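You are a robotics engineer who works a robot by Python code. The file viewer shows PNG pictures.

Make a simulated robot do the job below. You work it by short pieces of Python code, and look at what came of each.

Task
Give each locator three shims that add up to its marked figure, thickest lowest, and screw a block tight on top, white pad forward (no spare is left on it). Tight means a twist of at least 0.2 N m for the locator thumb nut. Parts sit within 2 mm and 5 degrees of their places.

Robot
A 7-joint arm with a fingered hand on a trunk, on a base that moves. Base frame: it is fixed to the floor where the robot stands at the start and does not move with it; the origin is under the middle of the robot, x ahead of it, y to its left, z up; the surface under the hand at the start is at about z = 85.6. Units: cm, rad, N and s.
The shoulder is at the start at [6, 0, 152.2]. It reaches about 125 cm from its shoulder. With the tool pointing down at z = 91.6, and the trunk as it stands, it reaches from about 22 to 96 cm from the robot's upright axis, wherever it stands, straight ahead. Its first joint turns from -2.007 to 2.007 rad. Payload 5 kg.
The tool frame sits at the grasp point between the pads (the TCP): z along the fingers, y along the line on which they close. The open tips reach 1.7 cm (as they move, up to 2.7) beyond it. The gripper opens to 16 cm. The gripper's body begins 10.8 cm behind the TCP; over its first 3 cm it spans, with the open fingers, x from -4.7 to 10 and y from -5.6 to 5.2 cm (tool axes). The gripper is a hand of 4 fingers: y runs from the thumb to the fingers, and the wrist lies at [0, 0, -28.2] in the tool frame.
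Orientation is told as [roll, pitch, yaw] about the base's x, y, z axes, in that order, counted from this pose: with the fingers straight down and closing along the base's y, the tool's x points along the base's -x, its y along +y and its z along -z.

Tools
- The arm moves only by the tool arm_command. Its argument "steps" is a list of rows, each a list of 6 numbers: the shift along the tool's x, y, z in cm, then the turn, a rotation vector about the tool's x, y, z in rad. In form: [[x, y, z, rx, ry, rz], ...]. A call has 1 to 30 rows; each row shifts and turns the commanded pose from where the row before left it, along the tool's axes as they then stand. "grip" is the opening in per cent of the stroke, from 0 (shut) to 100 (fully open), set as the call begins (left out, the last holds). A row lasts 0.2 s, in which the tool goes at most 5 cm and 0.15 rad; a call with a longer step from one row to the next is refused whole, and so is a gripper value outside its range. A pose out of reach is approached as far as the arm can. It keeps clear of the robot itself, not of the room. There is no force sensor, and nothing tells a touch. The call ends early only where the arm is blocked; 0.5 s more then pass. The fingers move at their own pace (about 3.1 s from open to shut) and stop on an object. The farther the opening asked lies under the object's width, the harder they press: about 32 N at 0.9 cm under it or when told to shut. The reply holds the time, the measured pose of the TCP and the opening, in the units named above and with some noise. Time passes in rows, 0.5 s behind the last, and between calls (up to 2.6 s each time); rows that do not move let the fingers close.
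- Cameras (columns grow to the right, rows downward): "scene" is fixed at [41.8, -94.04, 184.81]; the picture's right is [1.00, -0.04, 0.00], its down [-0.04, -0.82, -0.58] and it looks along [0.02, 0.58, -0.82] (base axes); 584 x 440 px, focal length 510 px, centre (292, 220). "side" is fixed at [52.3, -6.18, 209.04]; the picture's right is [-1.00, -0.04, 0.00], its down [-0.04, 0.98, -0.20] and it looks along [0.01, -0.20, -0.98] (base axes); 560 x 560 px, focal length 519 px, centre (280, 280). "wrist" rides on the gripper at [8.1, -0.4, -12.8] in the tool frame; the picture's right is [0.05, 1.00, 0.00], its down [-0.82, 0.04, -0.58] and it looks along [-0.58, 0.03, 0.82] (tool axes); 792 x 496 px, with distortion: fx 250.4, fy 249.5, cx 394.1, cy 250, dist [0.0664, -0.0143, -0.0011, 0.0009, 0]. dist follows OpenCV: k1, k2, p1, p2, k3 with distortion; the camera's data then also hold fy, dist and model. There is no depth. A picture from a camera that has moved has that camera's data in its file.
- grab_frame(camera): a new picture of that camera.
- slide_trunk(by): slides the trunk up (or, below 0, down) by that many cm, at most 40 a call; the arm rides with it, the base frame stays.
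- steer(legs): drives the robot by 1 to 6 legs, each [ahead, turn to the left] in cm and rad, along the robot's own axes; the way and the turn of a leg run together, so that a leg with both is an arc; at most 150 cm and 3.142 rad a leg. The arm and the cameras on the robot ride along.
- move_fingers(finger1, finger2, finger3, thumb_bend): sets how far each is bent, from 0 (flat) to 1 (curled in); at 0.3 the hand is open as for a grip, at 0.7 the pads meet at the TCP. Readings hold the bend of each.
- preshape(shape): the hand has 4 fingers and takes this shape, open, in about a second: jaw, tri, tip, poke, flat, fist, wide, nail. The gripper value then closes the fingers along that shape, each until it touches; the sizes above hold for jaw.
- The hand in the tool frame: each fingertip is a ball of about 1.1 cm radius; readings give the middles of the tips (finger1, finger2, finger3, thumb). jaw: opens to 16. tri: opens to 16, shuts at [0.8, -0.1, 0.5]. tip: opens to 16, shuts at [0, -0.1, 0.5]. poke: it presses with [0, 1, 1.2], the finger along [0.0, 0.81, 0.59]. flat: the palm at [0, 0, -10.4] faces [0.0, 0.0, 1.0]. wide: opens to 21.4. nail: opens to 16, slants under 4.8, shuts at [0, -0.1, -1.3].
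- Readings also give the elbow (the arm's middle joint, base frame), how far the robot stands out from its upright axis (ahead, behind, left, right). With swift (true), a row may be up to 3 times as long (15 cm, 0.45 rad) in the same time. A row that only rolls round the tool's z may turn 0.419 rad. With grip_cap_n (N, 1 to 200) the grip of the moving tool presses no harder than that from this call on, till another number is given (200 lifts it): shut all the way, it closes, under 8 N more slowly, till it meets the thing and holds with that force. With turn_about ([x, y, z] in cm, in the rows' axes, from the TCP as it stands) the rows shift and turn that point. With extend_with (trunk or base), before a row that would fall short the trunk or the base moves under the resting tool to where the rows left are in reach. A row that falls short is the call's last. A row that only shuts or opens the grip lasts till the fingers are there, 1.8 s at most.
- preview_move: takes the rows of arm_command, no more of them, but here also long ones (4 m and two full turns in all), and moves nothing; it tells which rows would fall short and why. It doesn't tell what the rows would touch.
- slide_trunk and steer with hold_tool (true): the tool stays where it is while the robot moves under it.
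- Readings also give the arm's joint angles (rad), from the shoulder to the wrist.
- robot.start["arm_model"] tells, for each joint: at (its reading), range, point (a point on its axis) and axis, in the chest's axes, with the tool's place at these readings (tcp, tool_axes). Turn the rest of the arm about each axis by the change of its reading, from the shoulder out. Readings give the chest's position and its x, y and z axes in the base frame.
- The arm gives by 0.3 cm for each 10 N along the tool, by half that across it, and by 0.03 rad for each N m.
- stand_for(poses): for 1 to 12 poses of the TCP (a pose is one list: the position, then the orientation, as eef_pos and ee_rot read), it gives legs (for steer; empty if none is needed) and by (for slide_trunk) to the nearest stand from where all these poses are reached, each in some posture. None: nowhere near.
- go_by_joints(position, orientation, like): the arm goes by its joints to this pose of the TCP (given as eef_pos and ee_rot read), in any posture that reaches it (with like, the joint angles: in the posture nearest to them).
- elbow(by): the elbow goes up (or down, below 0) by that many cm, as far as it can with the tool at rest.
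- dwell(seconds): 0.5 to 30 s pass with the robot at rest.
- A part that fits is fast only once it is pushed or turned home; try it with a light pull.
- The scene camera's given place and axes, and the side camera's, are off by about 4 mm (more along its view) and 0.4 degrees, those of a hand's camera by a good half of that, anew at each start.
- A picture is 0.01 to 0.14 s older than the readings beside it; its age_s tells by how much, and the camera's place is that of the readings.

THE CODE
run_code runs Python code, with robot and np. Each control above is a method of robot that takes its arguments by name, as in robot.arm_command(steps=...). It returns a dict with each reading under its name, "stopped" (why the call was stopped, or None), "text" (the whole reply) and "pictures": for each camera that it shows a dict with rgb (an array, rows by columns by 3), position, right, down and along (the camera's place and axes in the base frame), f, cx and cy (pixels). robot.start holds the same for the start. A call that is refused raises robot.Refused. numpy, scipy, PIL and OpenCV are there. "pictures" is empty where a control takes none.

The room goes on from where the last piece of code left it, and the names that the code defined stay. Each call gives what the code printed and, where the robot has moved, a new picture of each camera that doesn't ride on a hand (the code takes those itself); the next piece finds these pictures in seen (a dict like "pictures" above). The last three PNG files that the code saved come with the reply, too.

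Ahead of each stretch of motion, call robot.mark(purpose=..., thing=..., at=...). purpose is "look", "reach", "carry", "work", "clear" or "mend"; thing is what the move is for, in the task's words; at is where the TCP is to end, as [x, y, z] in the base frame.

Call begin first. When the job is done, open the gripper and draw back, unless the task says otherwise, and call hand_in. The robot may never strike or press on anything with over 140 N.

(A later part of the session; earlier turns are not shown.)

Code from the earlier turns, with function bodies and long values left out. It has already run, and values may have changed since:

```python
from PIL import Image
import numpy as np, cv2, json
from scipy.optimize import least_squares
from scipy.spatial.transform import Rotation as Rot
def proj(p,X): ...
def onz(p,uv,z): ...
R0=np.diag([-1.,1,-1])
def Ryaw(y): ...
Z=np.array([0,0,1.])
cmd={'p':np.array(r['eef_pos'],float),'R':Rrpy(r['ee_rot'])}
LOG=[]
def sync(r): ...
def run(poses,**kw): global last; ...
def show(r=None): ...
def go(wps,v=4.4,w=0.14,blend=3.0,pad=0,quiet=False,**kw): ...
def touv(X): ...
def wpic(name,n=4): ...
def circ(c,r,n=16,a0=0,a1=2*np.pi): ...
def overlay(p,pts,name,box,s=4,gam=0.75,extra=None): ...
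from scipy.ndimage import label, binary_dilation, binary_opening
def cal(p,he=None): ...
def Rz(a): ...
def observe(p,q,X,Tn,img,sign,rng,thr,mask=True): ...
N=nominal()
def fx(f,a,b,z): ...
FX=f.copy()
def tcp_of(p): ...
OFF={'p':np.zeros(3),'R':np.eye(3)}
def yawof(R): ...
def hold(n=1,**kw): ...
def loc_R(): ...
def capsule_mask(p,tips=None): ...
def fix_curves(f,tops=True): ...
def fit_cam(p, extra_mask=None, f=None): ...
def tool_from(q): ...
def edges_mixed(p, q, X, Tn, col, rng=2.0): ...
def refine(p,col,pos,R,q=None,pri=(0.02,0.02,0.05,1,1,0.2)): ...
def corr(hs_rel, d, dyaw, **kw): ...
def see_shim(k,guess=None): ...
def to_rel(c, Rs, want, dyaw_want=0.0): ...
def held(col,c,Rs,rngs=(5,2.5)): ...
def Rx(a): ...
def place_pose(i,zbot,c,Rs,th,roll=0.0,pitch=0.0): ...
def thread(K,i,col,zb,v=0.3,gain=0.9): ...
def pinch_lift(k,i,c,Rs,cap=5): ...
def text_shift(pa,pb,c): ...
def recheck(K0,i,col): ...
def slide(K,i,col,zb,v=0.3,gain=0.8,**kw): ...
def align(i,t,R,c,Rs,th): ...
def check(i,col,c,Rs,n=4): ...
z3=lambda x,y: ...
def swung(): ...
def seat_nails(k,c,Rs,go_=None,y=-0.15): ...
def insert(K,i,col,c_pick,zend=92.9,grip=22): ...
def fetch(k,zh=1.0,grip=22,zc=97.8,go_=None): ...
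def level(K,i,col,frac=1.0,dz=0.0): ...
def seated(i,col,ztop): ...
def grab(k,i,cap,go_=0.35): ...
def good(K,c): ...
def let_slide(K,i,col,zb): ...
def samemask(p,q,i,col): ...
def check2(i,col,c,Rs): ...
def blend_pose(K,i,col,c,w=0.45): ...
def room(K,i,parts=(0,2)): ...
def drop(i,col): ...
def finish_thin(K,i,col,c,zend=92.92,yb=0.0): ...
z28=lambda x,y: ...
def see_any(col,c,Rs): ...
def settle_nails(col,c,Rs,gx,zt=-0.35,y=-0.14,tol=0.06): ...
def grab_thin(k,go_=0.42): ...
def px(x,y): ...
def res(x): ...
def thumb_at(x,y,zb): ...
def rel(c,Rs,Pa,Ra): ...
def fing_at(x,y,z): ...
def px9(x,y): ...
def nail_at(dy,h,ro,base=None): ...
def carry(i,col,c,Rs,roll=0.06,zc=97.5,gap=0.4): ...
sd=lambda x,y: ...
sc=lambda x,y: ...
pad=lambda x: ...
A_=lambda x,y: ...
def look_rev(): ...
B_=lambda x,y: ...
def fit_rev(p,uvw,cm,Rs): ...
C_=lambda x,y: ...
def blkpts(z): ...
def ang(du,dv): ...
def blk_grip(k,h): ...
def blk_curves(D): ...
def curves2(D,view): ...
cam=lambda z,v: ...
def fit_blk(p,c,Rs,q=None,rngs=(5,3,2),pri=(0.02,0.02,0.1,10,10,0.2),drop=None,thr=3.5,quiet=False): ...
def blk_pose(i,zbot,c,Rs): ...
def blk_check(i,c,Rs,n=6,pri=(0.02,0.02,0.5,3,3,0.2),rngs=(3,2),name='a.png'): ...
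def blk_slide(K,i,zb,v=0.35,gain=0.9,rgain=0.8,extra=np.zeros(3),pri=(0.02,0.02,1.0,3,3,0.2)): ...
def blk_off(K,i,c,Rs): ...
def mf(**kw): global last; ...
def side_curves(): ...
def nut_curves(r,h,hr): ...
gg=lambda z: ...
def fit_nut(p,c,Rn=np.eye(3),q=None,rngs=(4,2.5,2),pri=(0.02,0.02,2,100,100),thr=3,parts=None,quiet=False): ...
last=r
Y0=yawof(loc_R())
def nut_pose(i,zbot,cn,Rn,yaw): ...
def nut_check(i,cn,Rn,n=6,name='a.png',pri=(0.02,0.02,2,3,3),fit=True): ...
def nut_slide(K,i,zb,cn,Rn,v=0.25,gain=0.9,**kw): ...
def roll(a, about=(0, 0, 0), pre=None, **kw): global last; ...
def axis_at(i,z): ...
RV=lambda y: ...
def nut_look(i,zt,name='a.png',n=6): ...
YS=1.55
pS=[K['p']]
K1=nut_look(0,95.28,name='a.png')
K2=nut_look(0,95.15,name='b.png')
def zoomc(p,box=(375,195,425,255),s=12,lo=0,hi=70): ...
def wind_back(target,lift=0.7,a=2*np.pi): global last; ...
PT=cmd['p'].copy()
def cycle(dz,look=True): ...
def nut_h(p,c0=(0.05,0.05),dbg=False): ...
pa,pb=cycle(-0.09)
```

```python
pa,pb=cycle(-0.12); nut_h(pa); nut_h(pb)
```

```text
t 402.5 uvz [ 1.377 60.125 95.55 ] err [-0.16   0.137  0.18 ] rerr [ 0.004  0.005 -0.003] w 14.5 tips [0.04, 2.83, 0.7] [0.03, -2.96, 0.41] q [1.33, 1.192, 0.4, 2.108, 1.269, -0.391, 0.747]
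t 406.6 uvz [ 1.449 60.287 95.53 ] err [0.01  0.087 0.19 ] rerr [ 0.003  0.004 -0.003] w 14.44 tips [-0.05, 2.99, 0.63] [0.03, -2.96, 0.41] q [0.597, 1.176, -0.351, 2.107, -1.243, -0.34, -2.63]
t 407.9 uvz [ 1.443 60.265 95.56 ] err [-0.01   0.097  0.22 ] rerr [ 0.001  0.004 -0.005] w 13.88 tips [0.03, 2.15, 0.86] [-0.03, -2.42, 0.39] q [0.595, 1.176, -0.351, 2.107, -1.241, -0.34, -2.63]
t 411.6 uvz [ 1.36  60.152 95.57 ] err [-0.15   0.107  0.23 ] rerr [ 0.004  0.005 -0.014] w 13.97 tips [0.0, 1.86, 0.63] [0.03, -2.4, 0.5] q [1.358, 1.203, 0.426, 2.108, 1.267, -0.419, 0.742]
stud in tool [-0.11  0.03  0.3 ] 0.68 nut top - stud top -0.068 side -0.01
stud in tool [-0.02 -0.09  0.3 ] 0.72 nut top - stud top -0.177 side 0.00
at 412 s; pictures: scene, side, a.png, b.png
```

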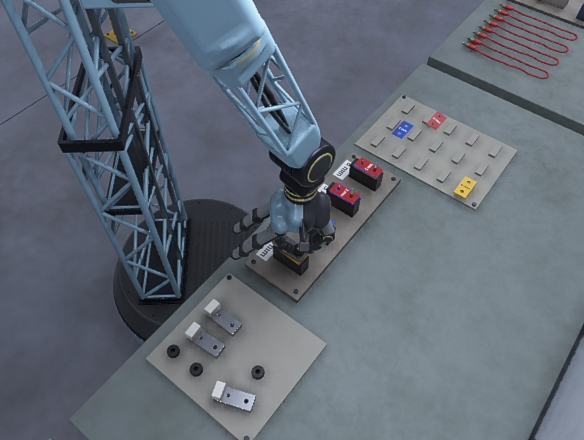

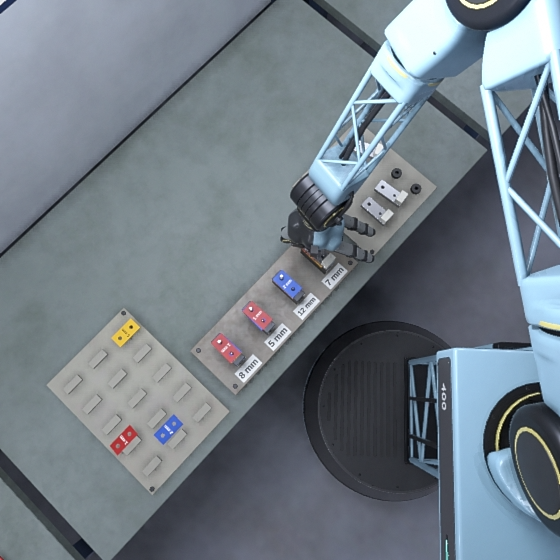

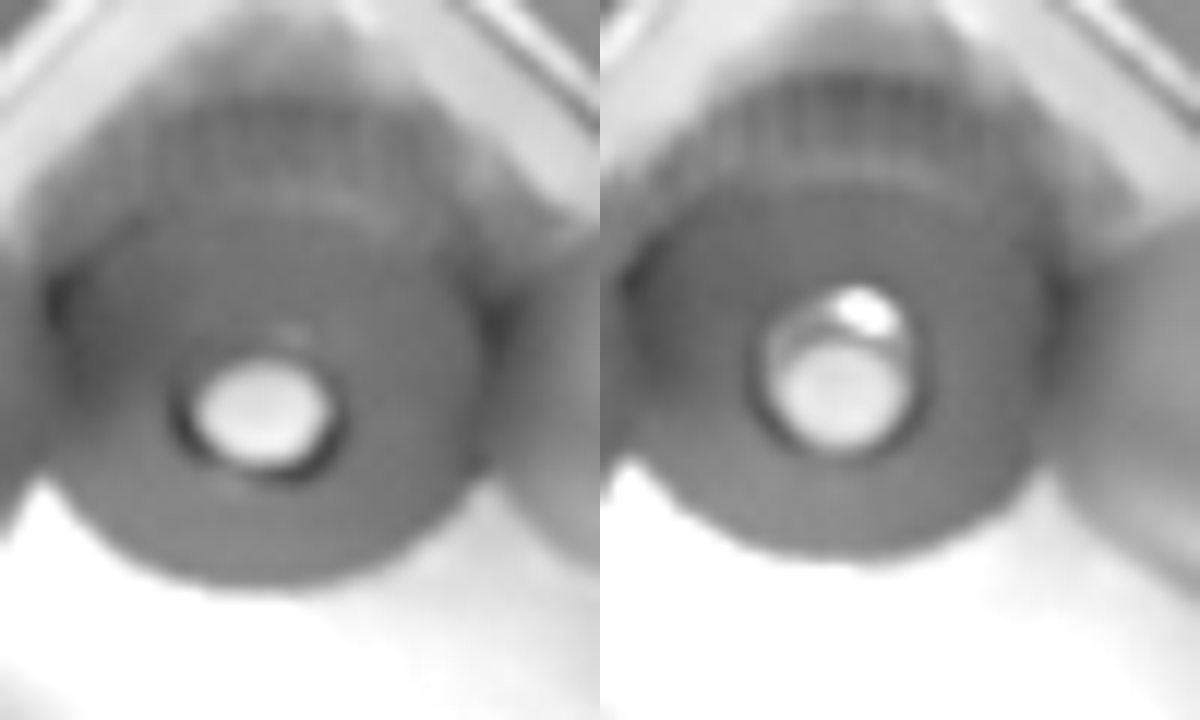

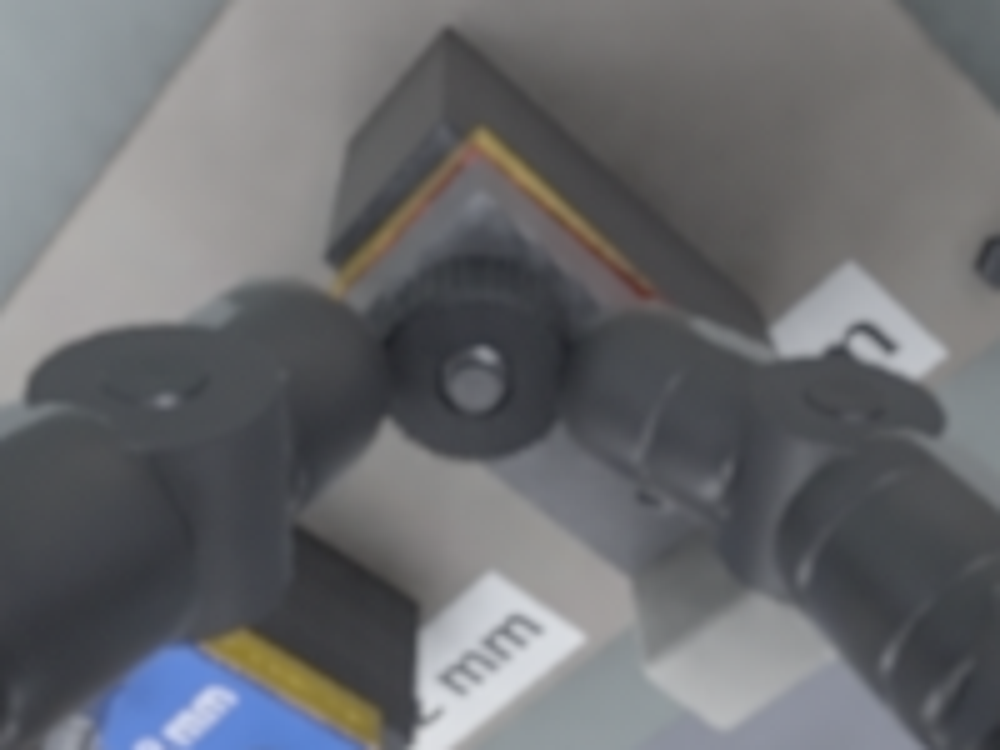

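```python
def hand_motion(p1,p2,zp=86.3):
    # small hand motion between two wrist pictures, from tracked points of the scene
    g=lambda p:np.clip(p['rgb'].mean(2),0,255).astype(np.uint8); g1,g2=g(p1),g(p2)
    m=~binary_dilation(capsule_mask(p1)|capsule_mask(p2)|((g1<45)&(np.arange(496)[:,None]>150)),iterations=8); m[330:]=False; m[170:,620:]=False
    pts=cv2.goodFeaturesToTrack(g1,300,0.01,5,mask=m.astype(np.uint8),blockSize=5)
    n,st,_=cv2.calcOpticalFlowPyrLK(g1,g2,pts,None,winSize=(13,13),maxLevel=1,criteria=(3,50,0.001)); ok=st[:,0]==1
    a,b=pts[ok,0].astype(float)+0.5,n[ok,0].astype(float)+0.5; q=cal(p1); X=onz(q,a,zp); w=touv(X); k=(w[:,1]>46)&(np.linalg.norm(X-q['position'],axis=1)<60)&(np.linalg.norm(a-[400,225],axis=1)>45); a,b,X=a[k],b[k],X[k]; t0=tcp_of(p1)[0]
    f=lambda z:(proj(q,(X-t0-z[:3])@Rot.from_rotvec(z[3:]).as_matrix()+t0)-b).ravel()
    s=least_squares(lambda z:np.r_[f(z),z[3:5]*20],np.zeros(6),loss='soft_l1',f_scale=0.1)
    print('hand moved',touv(s.x[:3]),'turned',s.x[3:].round(4),len(a),round(np.median(np.abs(s.fun)),3)); return s.x
def wind_to(target,yaw_from,yaw_to,lift=0.7,**kw):
    global last
    a=yaw_to-yaw_from; n=int(np.ceil(a/0.415+0.8)); w=np.ones(n); w[0]=w[-1]=0.6; w=w/w.sum()*a
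    p1=cmd['p']+Z*lift; R1=cmd['R']@Rz(-a)
    rows=([[float(x) for x in cmd['R'].T@(Z*lift)]+[0,0,0]] if lift else [])+[[0,0,0,0,0,-float(x)] for x in w]
    d=R1.T@(target-p1)
    if np.linalg.norm(d)>0.3: rows+=[[float(x) for x in d*0.65]+[0,0,0],[float(x) for x in d*0.35]+[0,0,0]]
    elif np.linalg.norm(d)>1e-3: rows+=[[float(x) for x in d]+[0,0,0]]
    r=robot.arm_command(steps=rows,**kw); last=r; LOG.append({k:v for k,v in r.items() if k!='pictures'}); cmd['p'],cmd['R']=target,R1
    if r['stopped']: print('STOPPED',r['text']); sync(r)
    show(r)
mf(finger2=0.612,thumb_bend=0.618)
wind_to(axis_at(0,95.33),YS-2*np.pi,Y0+0.5,grip_cap_n=200)
p0=wpic('cur',6); h,cs_=nut_h(p0); overlay(p0,None,'b.png',(300,150,500,300),5,0.6)
```

```text
t 412.7 uvz [ 1.438 60.244 95.59 ] err [-0.03   0.107  0.25 ] rerr [ 0.004  0.004 -0.005] w 14.7 tips [0.05, 2.77, 0.7] [-0.03, -3.1, 0.4] q [1.353, 1.206, 0.424, 2.107, 1.267, -0.417, 0.737]
t 416.2 uvz [ 1.405 60.22  95.25 ] err [-0.052 -0.013  0.21 ] rerr [ 0.004  0.004 -0.004] w 14.65 tips [-0.01, 2.92, 0.64] [-0.03, -3.1, 0.4] q [0.883, 1.129, -0.056, 2.105, -0.518, -0.099, -1.749]
stud in tool [ 0.06 -0.    0.31] 0.31 nut top - stud top -0.162 side -0.01
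at 416 s; pictures: scene, side, b.png
```

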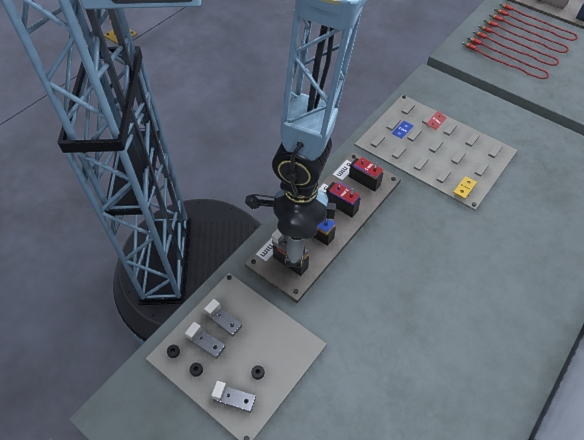

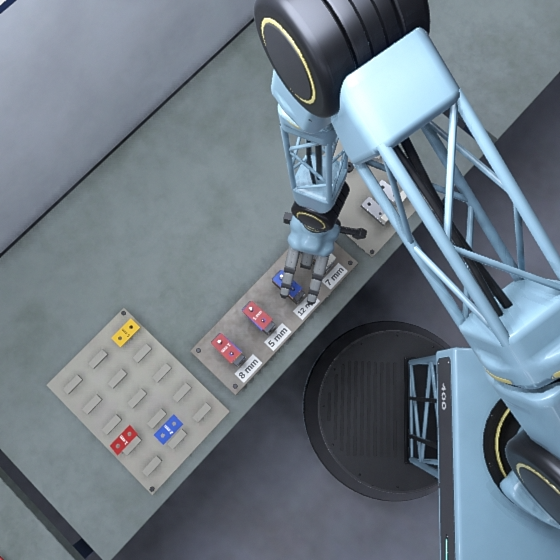

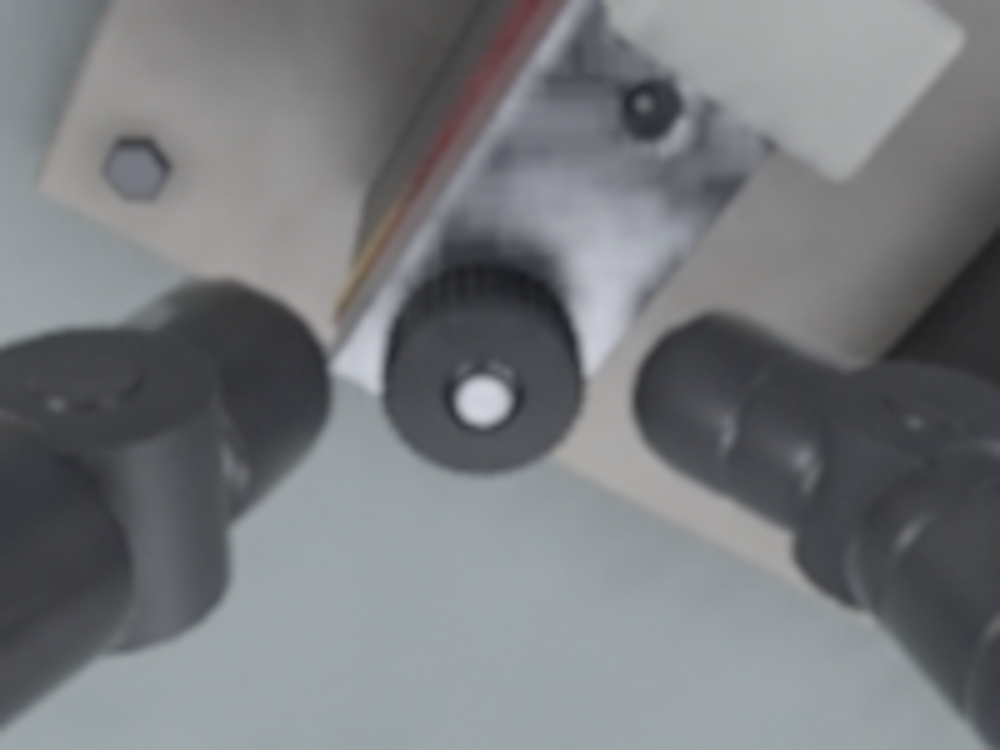

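```python
def firm(a=1.12,f=0.72,t=0.70):
    r=mf(finger2=f,thumb_bend=t); p1=wpic('cur',8); nut_h(p1)
    roll(a); hold(1); p2=wpic('cur',8); nut_h(p2)
    mf(finger2=0.612,thumb_bend=0.618); p3=wpic('cur',8); nut_h(p3); z=hand_motion(p2,p3)
    print('spring-back %.4f rad -> %.2f N m'%(-z[5],-z[5]/0.03))
    Image.fromarray(np.hstack([zoomc(x,(360,195,435,255),6,0,90) for x in(p1,p2,p3)])).save('a.png'); overlay(p2,None,'b.png',(300,150,500,300),5,0.6); return p1,p2,p3
p1,p2,p3=firm(); hand_motion(p0,p1)
```

```text
t 417.4 uvz [ 1.128 60.481 95.43 ] err [-0.032 -0.393  0.39 ] rerr [-0.001  0.003 -0.01 ] w 13.27 tips [-0.06, 2.67, 0.95] [-0.02, -1.57, 0.6] q [0.888, 1.124, -0.058, 2.103, -0.518, -0.098, -1.747]
stud in tool [0.08 0.55 0.32] 0.51 nut top - stud top -0.171 side -0.00
t 418.7 uvz [ 1.604 60.47  96.13 ] err [ 0.268 -0.023  1.09 ] rerr [-0.008  0.007  0.   ] w 12.91 tips [-0.01, 1.31, 0.51] [-0.07, -1.21, 0.42] q [0.923, 1.11, -0.01, 2.112, 0.005, -0.08, -1.175]
t 419.0 uvz [ 1.758 60.589 96.3  ] err [0.458 0.017 1.26 ] rerr [-0.008  0.007  0.002] w 13.07 tips [0.01, 1.22, 0.44] [0.0, -1.39, 0.57] q [0.922, 1.108, -0.009, 2.112, 0.007, -0.079, -1.175]
stud in tool [ 0.5  -0.37  0.4 ] 1.22 nut top - stud top 0.194 side -0.19
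t 420.3 uvz [ 1.571 60.183 95.3  ] err [0.028 0.137 0.26 ] rerr [-0.     0.001 -0.005] w 14.85 tips [-0.05, 2.93, 0.53] [0.04, -3.33, 0.38] q [0.937, 1.127, -0.002, 2.107, 0.002, -0.089, -1.176]
stud in tool [ 0.06 -0.    0.3 ] 0.31 nut top - stud top -0.193 side -0.00
hand moved [-0.159 -0.348 -1.296] turned [ 0.01   0.009 -0.003] 118 0.442
spring-back 0.0029 rad -> 0.10 N m
hand moved [-0.48   0.305  0.192] turned [-0.004  0.001 -0.007] 75 0.207
at 420 s; pictures: scene, side, a.png, b.png
```

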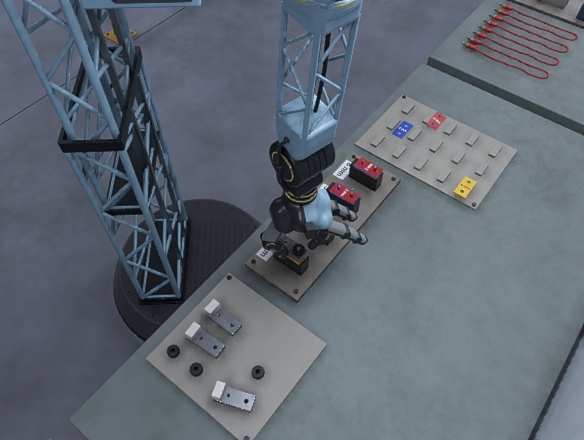

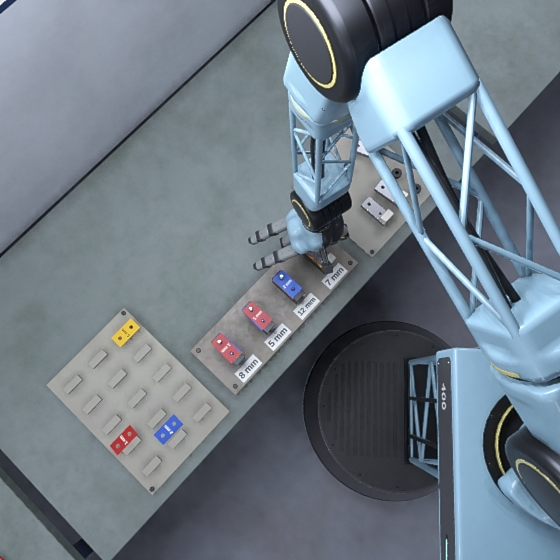

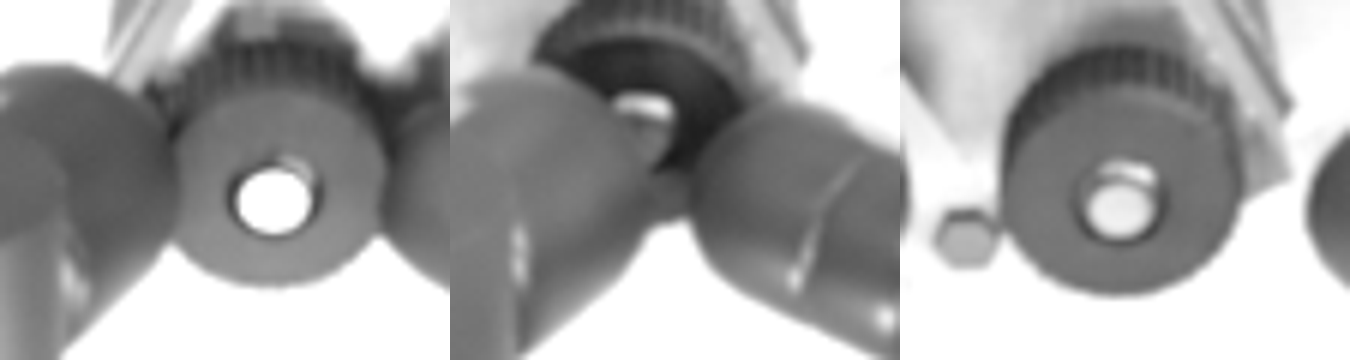

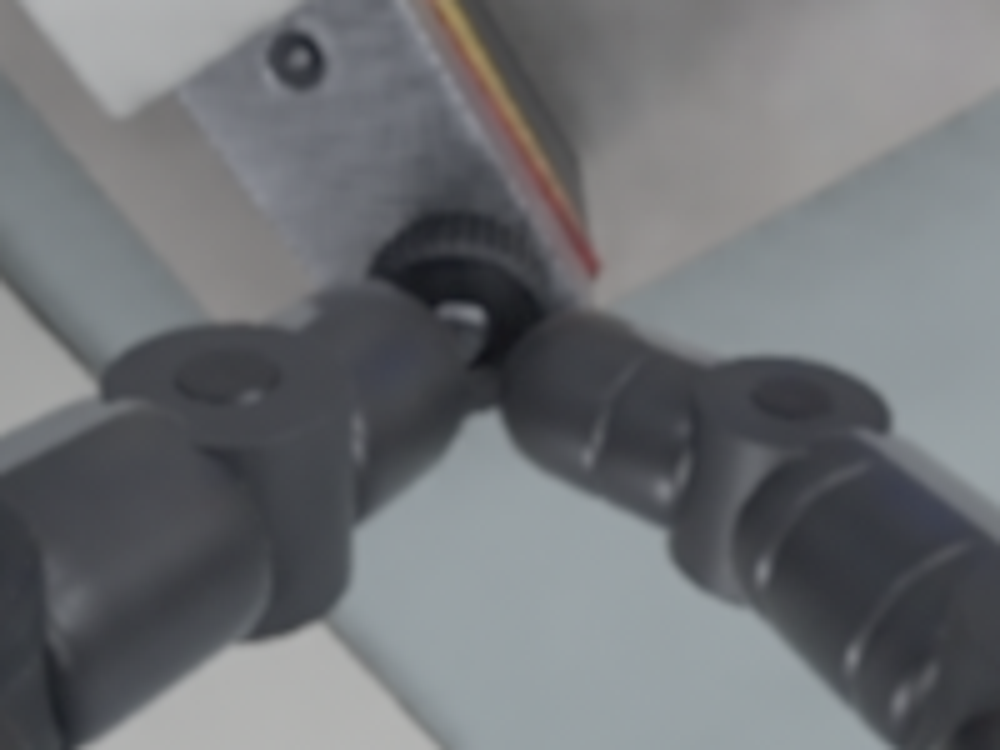

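```python
robot.mark(purpose='mend',thing='thumb nut',at=[*fx(FX,0,0,95.1).round(1)])
run([(axis_at(0,96.4),cmd['R']),(axis_at(0,97.2),cmd['R'])])
r=robot.preshape(shape='tip'); last=r
y1=yawof(cmd['R']@R0); print(y1-Y0)
run([(axis_at(0,97.2),RV(y1+(Y0+0.12-y1)*t)) for t in np.linspace(0,1,11)[1:]]+[(axis_at(0,z),RV(Y0+0.12)) for z in(96.7,96.1,95.6,95.25,95.12,95.12)],grip=22,grip_cap_n=200); show()
p0=wpic('cur',6); h,cs_=nut_h(p0); overlay(p0,None,'b.png',(300,150,500,300),5,0.6); q,i2=fit_cam(p0); print(touv(tool_from(q)[0]),i2['n'])
```

```text
-0.619000116274063
t 425.4 uvz [ 1.486 60.006 95.03 ] err [-0.162  0.187  0.2  ] rerr [ 0.004  0.002 -0.005] w 3.56 tips [0.04, 2.67, 0.61] [-0.04, -3.02, 0.32] q [0.899, 1.133, -0.042, 2.105, -0.391, -0.098, -1.506]
stud in tool [ 0.   -0.    0.31] 0.09 nut top - stud top -0.177 side -0.00
[ 1.486 60.068 95.081] 104
at 425 s; pictures: scene, side, b.png
```

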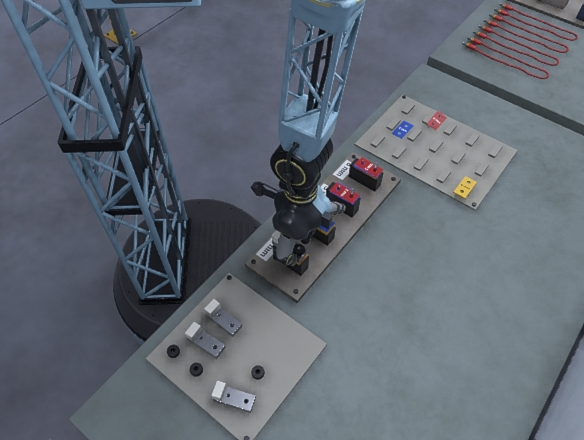

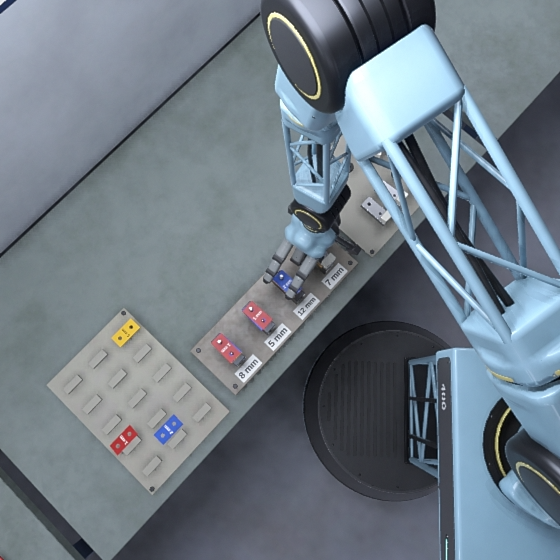

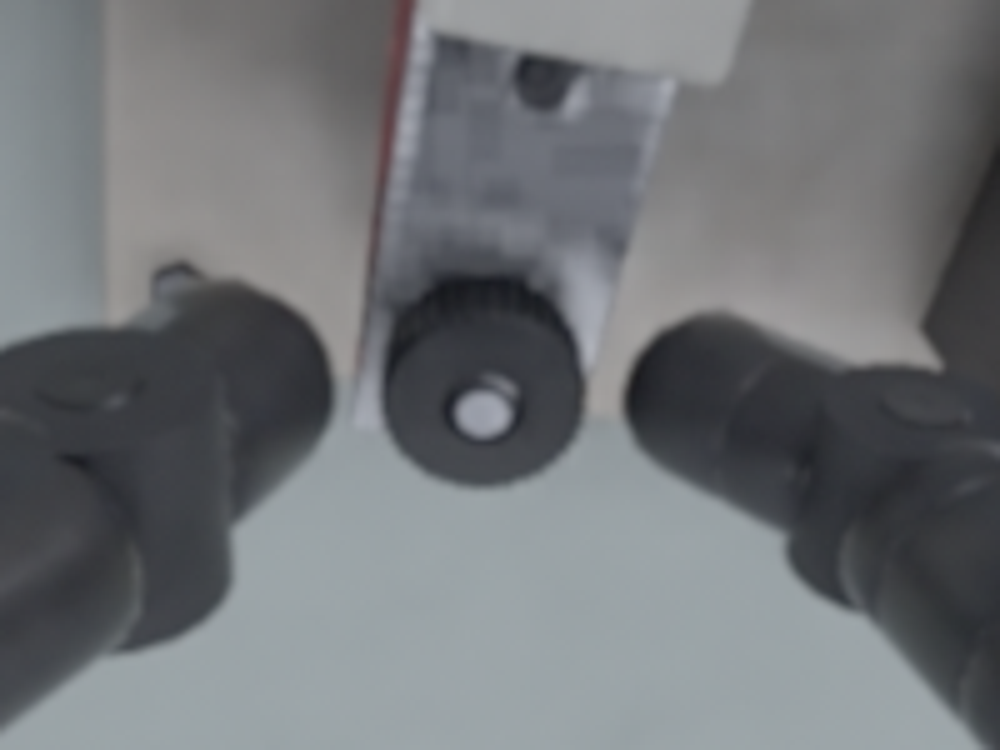

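```python
robot.mark(purpose='work',thing='thumb nut',at=[*fx(FX,0,0,95.1).round(1)])
hold(2,grip=0,grip_cap_n=200); print(last['fingertips'])
mf(finger1=0,finger3=0); p1=wpic('cur',8); nut_h(p1); hand_motion(p0,p1); overlay(p1,None,'b.png',(300,150,500,300),5,0.6)
```

```text
t 427.7 uvz [ 1.473 59.991 95.   ] err [-0.182  0.187  0.17 ] rerr [0.004 0.001 0.   ] w 2.16 tips [-0.01, 1.95, 0.55] [-0.02, -2.25, 0.29] q [0.904, 1.133, -0.038, 2.103, -0.394, -0.094, -1.508]
[[3.06, 9.62, 0.43], [-0.01, 1.95, 0.55], [-3.07, 9.76, 0.45], [-0.02, -2.25, 0.29]]
t 428.7 uvz [ 1.465 59.998 95.   ] err [-0.182  0.177  0.17 ] rerr [0.004 0.001 0.   ] w 13.75 tips [-0.01, 1.95, 0.55] [-0.02, -2.25, 0.29] q [0.904, 1.133, -0.038, 2.103, -0.394, -0.094, -1.508]
stud in tool [-0.04  0.02  0.31] 0.1 nut top - stud top -0.187 side -0.01
hand moved [-0.024 -0.005 -0.031] turned [0.003 0.001 0.002] 133 0.084
at 429 s; pictures: scene, side, b.png
```

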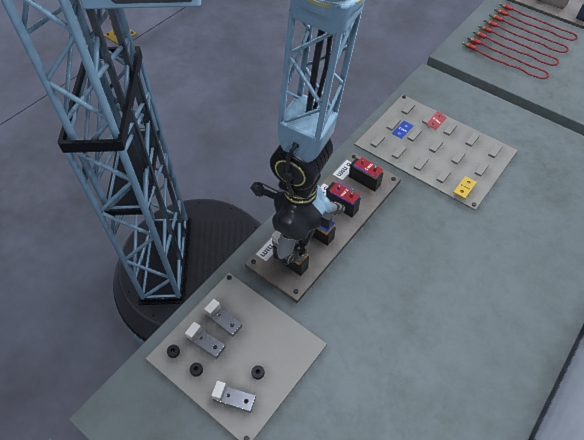

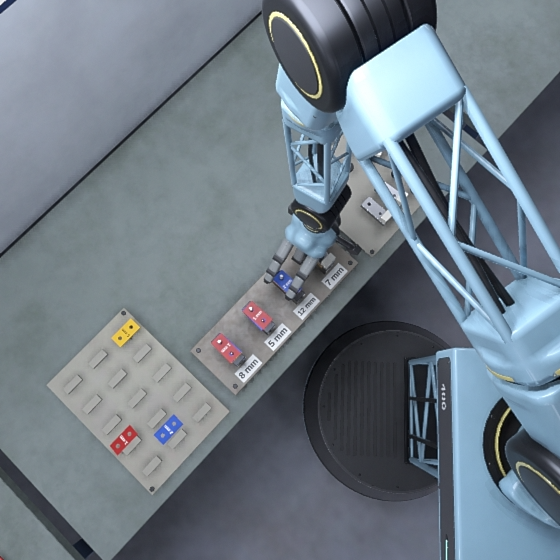

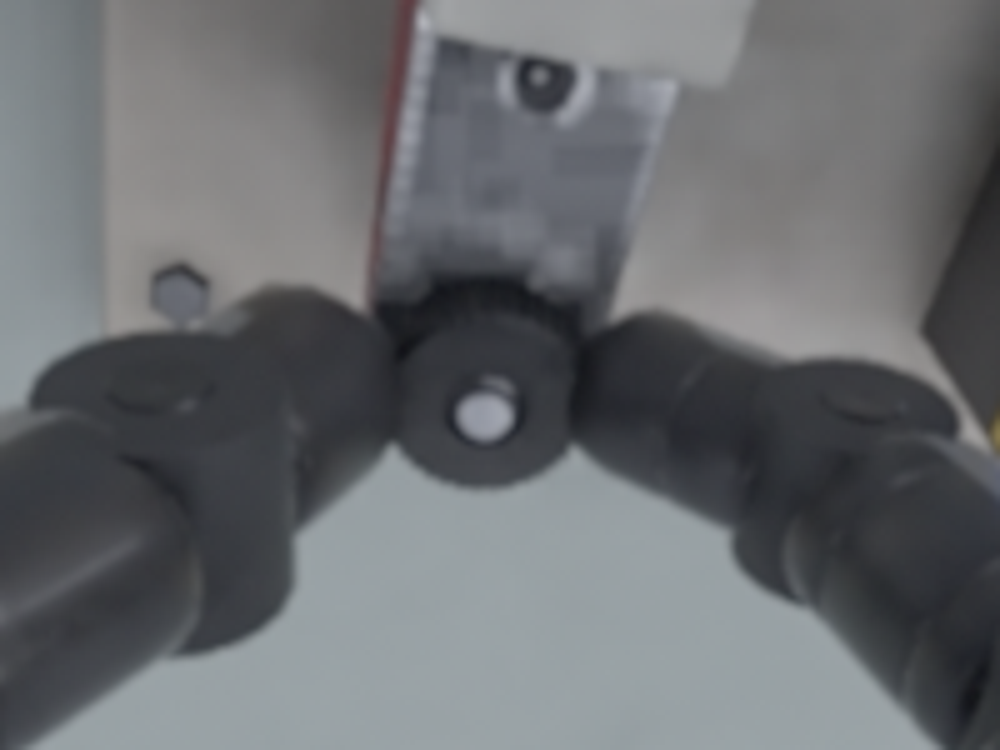

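```python
import inspect
import dis
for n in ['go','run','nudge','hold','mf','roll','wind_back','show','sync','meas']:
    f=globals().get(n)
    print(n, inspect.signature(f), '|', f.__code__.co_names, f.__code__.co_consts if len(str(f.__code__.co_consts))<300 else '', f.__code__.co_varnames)
print({k:v for k,v in last.items() if k not in('pictures','text')})
print(cmd, yawof(cmd['R'])-Y0)
```

```text
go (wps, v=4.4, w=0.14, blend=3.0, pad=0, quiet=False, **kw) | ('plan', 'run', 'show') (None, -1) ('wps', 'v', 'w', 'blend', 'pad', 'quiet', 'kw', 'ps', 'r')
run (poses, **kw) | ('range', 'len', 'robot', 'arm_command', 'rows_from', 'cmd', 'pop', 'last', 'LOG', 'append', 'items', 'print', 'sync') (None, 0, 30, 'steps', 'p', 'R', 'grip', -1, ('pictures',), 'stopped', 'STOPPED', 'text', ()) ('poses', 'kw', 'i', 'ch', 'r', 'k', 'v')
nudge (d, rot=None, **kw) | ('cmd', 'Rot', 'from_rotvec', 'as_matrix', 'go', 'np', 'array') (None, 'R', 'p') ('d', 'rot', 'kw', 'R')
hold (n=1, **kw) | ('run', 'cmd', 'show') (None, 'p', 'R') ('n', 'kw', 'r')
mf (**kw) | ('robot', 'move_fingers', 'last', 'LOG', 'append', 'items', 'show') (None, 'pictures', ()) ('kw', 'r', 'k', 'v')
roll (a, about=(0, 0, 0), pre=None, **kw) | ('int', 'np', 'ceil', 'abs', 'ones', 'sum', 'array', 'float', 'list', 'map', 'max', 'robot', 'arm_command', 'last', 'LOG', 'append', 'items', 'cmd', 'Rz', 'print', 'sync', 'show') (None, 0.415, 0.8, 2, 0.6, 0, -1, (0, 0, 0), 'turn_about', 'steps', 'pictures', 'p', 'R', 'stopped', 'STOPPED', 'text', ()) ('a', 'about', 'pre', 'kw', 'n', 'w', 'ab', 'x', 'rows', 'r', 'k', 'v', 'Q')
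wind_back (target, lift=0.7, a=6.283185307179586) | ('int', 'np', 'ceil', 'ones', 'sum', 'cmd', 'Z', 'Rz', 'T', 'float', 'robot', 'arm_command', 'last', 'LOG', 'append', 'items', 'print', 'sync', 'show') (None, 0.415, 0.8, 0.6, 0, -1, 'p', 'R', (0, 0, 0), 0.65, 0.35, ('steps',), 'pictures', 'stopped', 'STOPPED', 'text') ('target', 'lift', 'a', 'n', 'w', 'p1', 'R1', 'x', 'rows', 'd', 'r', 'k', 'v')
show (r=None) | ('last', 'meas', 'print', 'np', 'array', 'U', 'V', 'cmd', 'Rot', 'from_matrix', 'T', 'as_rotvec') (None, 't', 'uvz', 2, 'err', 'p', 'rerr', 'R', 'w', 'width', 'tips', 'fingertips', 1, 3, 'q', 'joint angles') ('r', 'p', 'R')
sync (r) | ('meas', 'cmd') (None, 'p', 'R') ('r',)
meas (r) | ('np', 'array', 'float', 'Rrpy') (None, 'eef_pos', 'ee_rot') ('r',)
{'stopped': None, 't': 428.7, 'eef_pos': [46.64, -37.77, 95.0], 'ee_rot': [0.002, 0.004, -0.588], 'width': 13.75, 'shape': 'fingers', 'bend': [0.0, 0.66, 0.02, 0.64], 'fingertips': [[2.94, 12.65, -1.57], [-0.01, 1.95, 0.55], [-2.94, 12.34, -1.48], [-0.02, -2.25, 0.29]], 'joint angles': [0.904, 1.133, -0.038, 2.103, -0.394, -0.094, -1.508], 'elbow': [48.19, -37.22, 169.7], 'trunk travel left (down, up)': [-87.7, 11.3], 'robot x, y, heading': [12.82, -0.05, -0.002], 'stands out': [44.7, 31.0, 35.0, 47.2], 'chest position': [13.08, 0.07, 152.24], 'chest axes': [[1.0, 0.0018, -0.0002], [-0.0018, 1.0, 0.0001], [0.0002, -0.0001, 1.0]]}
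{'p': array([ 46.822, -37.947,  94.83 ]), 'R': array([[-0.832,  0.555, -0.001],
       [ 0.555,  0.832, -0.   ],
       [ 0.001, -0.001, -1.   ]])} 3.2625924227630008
at 429 s; pictures: none, as the robot has not moved
```

```python
robot.mark(purpose="work", thing="thumb nut of the 7 mm locator (tighten)", at=[float(x) for x in cmd['p']])
r0=dict(last)
roll(0.45)
hold(1)
r1=dict(last)
p2=wpic('t2',6)
print(r0['ee_rot'],r1['ee_rot'], r1['fingertips'])
Image.fromarray(np.hstack([zoomc(p1,(340,170,460,280),6,0,160),zoomc(p2,(340,170,460,280),6,0,160)])).save('a.png')
hand_motion(p1,p2)
```

```text
t 429.6 uvz [ 1.52  60.108 95.14 ] err [-0.062  0.147  0.31 ] rerr [ 0.003  0.005 -0.002] w 13.73 tips [-0.01, 1.95, 0.55] [0.02, -2.07, 0.37] q [0.916, 1.131, -0.021, 2.105, -0.18, -0.089, -1.276]
t 429.8 uvz [ 1.52  60.108 95.15 ] err [-0.062  0.147  0.32 ] rerr [ 0.003  0.005 -0.002] w 13.72 tips [-0.01, 1.95, 0.55] [0.02, -2.07, 0.37] q [0.916, 1.131, -0.021, 2.105, -0.18, -0.089, -1.276]
[0.002, 0.004, -0.588] [-0.004, 0.006, -1.04] [[2.94, 12.65, -1.57], [-0.01, 1.95, 0.55], [-2.99, 12.57, -1.64], [0.02, -2.07, 0.37]]
hand moved [-0.181  0.05   2.699] turned [0.059 0.048 0.011] 97 33.847
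at 430 s; pictures: scene, side, a.png
```

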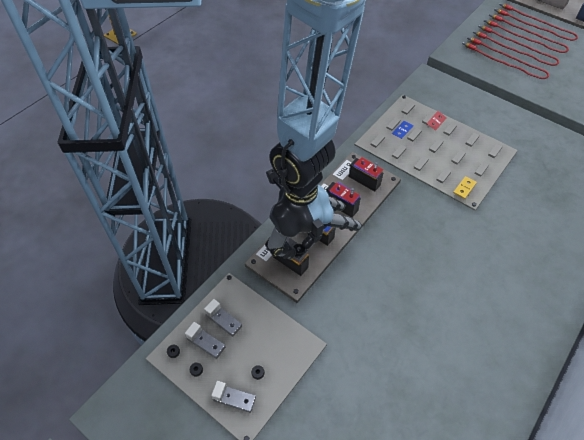

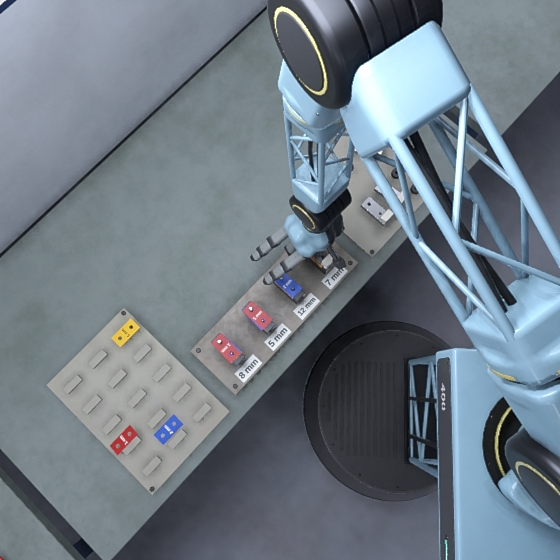

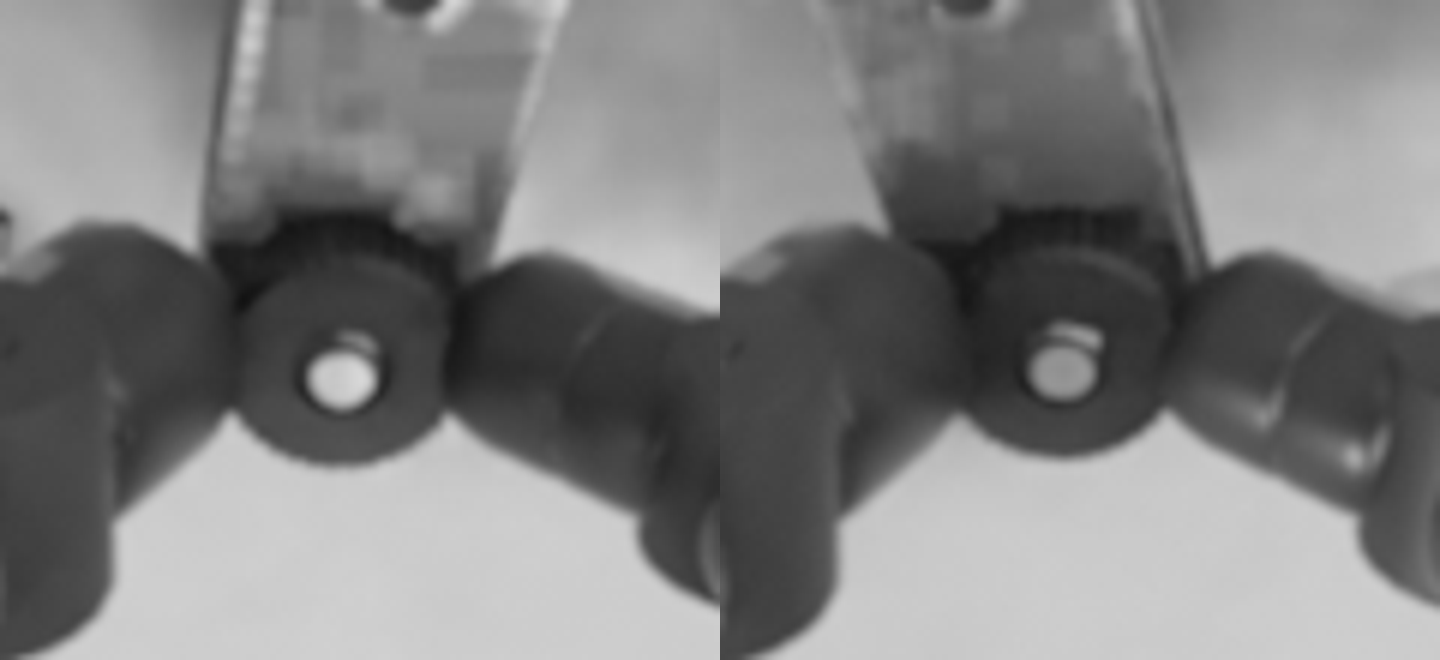

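```python
mf(finger2=0.612,thumb_bend=0.618)
p3=wpic('t3',6)
print(last['ee_rot'],last['eef_pos'],last['joint angles'])
print(r1['ee_rot'],r1['eef_pos'],r1['joint angles'])
hand_motion(p2,p3)
nut_h(p3)
Image.fromarray(np.hstack([zoomc(p2,(340,170,460,280),6,0,160),zoomc(p3,(340,170,460,280),6,0,160)])).save('a.png')
Image.fromarray(np.clip(p3['rgb'],0,255).astype('uint8')).save('b.png')
```

```text
t 430.9 uvz [ 1.448 60.209 95.19 ] err [-0.032  0.027  0.36 ] rerr [ 0.003  0.004 -0.006] w 14.65 tips [0.09, 2.85, 0.62] [0.03, -3.08, 0.33] q [0.916, 1.129, -0.021, 2.105, -0.178, -0.091, -1.274]
[-0.003, 0.005, -1.044] [46.79, -37.92, 95.19] [0.916, 1.129, -0.021, 2.105, -0.178, -0.091, -1.274]
[-0.004, 0.006, -1.04] [46.76, -37.8, 95.15] [0.916, 1.131, -0.021, 2.105, -0.18, -0.089, -1.276]
hand moved [-0.05   0.073  0.063] turned [-0.001 -0.001 -0.004] 140 0.133
stud in tool [0.07 0.05 0.3 ] 0.24 nut top - stud top -0.197 side 0.00
at 431 s; pictures: scene, side, a.png, b.png
```

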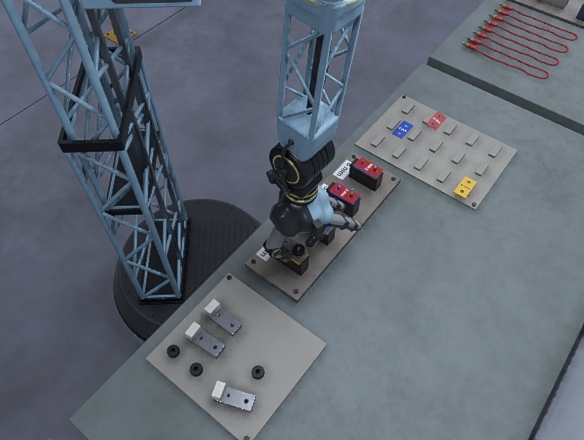

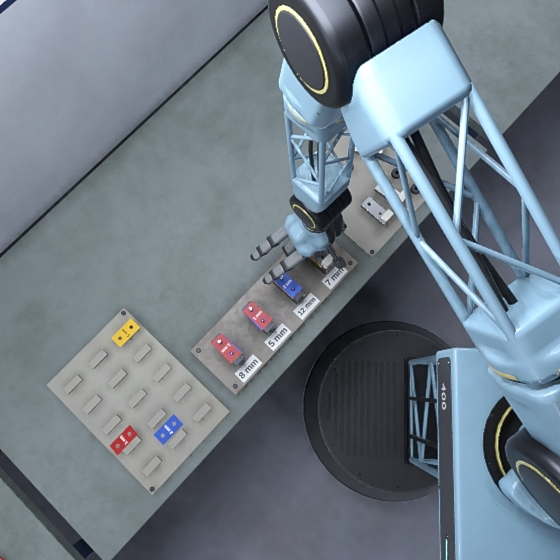

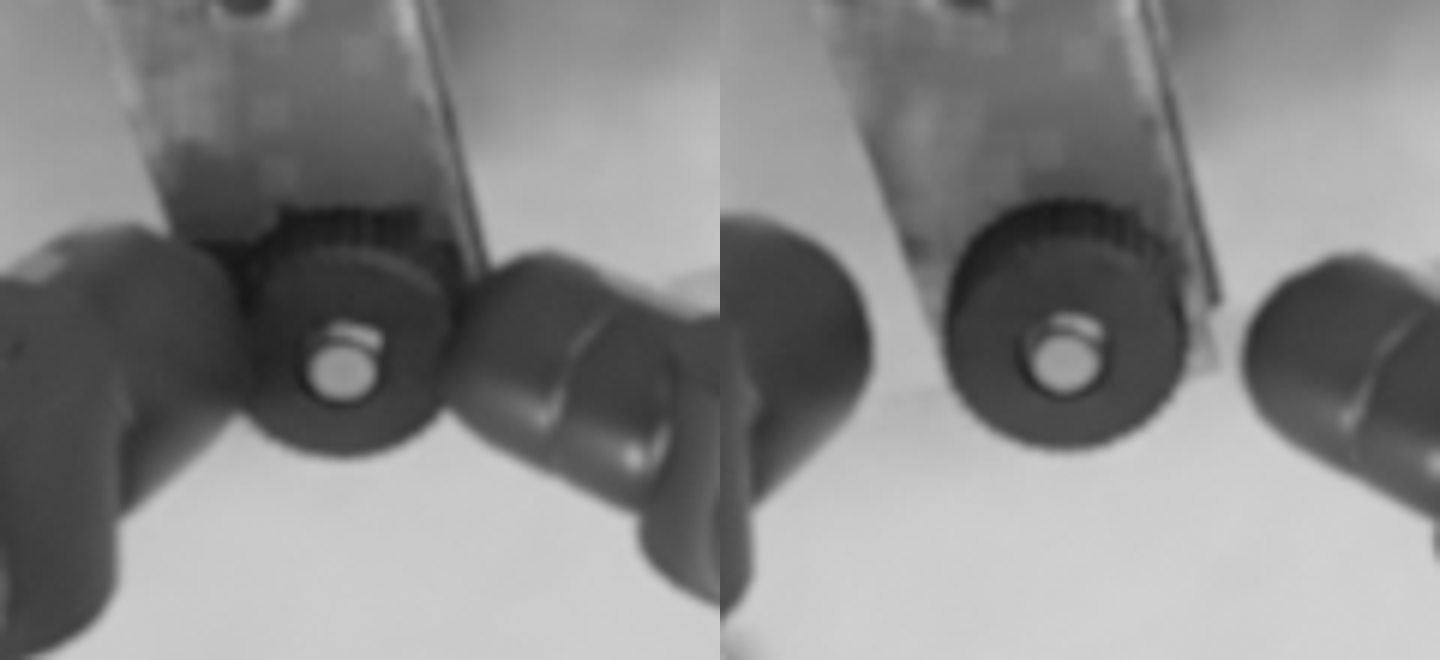

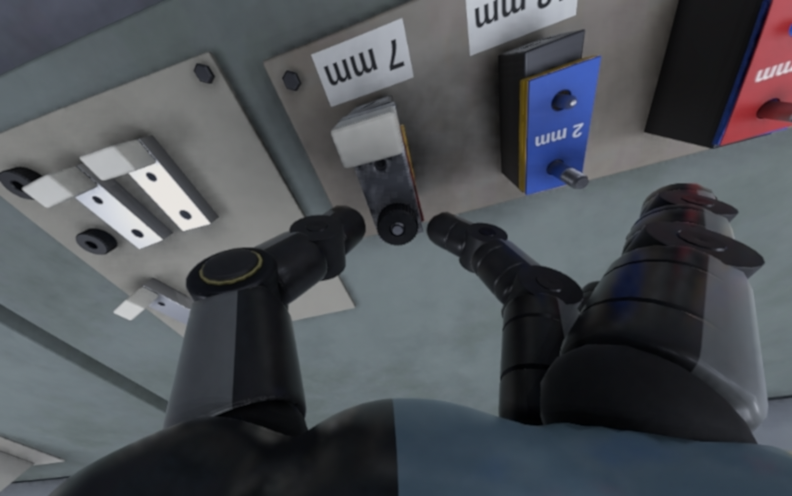

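```python
yaw_now=Y0+0.12-0.45
tgt=axis_at(0,94.98)
robot.mark(purpose="work", thing="thumb nut of the 7 mm locator (tighten)", at=[float(x) for x in tgt])
print(tgt,cmd['p'])
go([(tgt,OFF['R'].T@Ryaw(Y0+0.12))],w=0.2 if False else 0.14)
pa=wpic('ta',4); nut_h(pa)
hold(2,grip=0,grip_cap_n=200)
mf(finger1=0,finger3=0)
p1=wpic('t1',6); r0=dict(last)
hand_motion(pa,p1)
nut_h(p1)
Image.fromarray(np.hstack([zoomc(pa,(340,170,460,280),6,0,160),zoomc(p1,(340,170,460,280),6,0,160)])).save('a.png')
```

```text
[ 46.822 -37.947  94.69 ] [ 46.822 -37.947  94.83 ]
t 432.5 uvz [ 1.47  60.112 95.02 ] err [-0.092  0.107  0.33 ] rerr [ 0.001  0.002 -0.005] w 14.63 tips [0.09, 2.85, 0.62] [0.03, -3.08, 0.33] q [0.894, 1.134, -0.047, 2.103, -0.414, -0.099, -1.478]
stud in tool [0.02 0.01 0.31] 0.09 nut top - stud top -0.181 side -0.01
t 433.4 uvz [ 1.469 60.126 95.03 ] err [-0.082  0.097  0.34 ] rerr [-0.001  0.003 -0.006] w 2.07 tips [-0.03, 2.21, 0.7] [-0.07, -2.42, 0.46] q [0.894, 1.133, -0.047, 2.103, -0.414, -0.099, -1.478]
t 434.3 uvz [ 1.664 60.17  95.01 ] err [0.078 0.217 0.32 ] rerr [ 0.001  0.002 -0.006] w 13.64 tips [0.0, 2.04, 0.66] [-0.04, -2.28, 0.3] q [0.894, 1.134, -0.045, 2.101, -0.414, -0.099, -1.478]
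hand moved [ 0.015  0.016 -0.07 ] turned [ 0.001  0.    -0.002] 138 0.044
stud in tool [ 0.1  -0.    0.31] -0.09 nut top - stud top -0.204 side -0.00
at 434 s; pictures: scene, side, a.png
```

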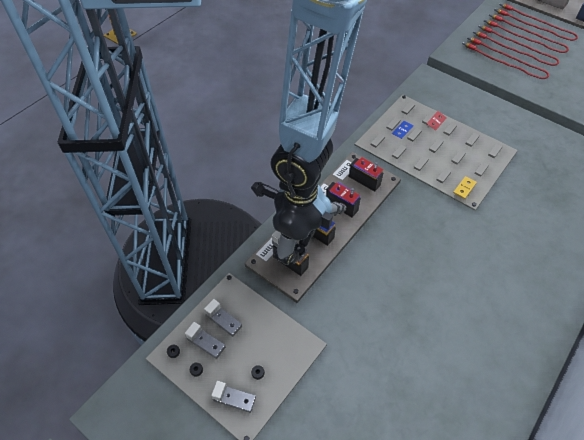

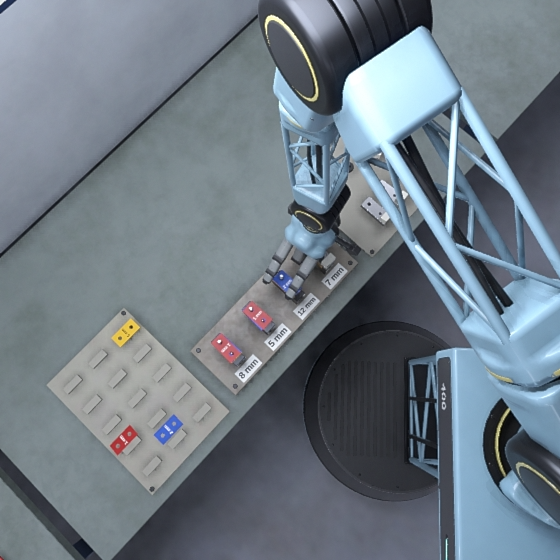

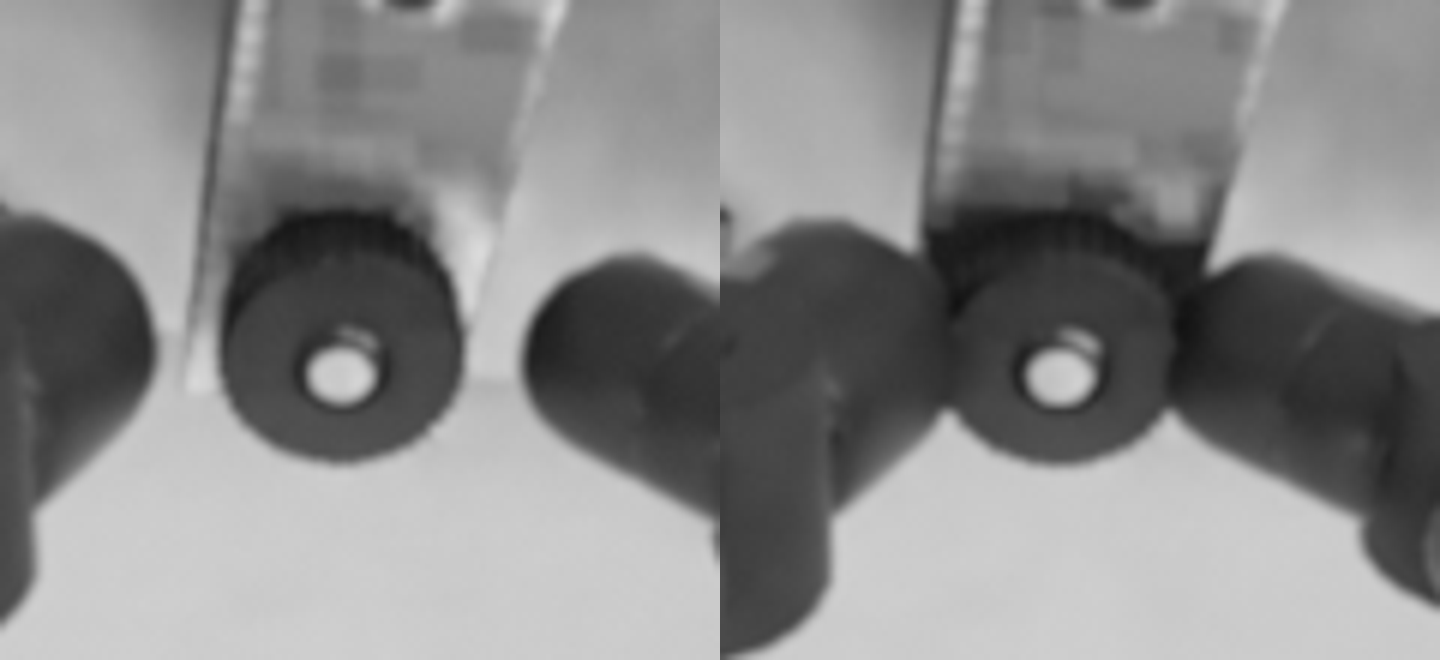

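```python
from scipy.ndimage import map_coordinates, gaussian_filter1d
def knurl(p,c=None,ang=np.linspace(-1.0,1.0,201),zs=(0.25,0.4,0.55,0.7,0.85,1.0)):
    # c: nut top centre in tool frame
    q=cal(dict(p,**{k:N[k] for k in ('position','right','down','along')})) if False else None
    return None
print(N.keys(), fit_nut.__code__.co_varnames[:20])
res=fit_nut(pa,np.array([0.02,0.01,0.49]))
print(type(res), [type(x) for x in res])
print(res[0],res[1])
```

```text
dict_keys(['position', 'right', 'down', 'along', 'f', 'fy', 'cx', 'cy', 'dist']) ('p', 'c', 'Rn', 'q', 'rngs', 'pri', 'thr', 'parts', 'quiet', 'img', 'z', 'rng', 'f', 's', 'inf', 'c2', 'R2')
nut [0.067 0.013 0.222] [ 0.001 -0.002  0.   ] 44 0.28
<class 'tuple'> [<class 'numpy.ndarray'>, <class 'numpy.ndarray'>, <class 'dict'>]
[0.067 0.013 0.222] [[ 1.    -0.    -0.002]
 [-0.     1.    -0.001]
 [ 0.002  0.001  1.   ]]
at 434 s; pictures: none, as the robot has not moved
```

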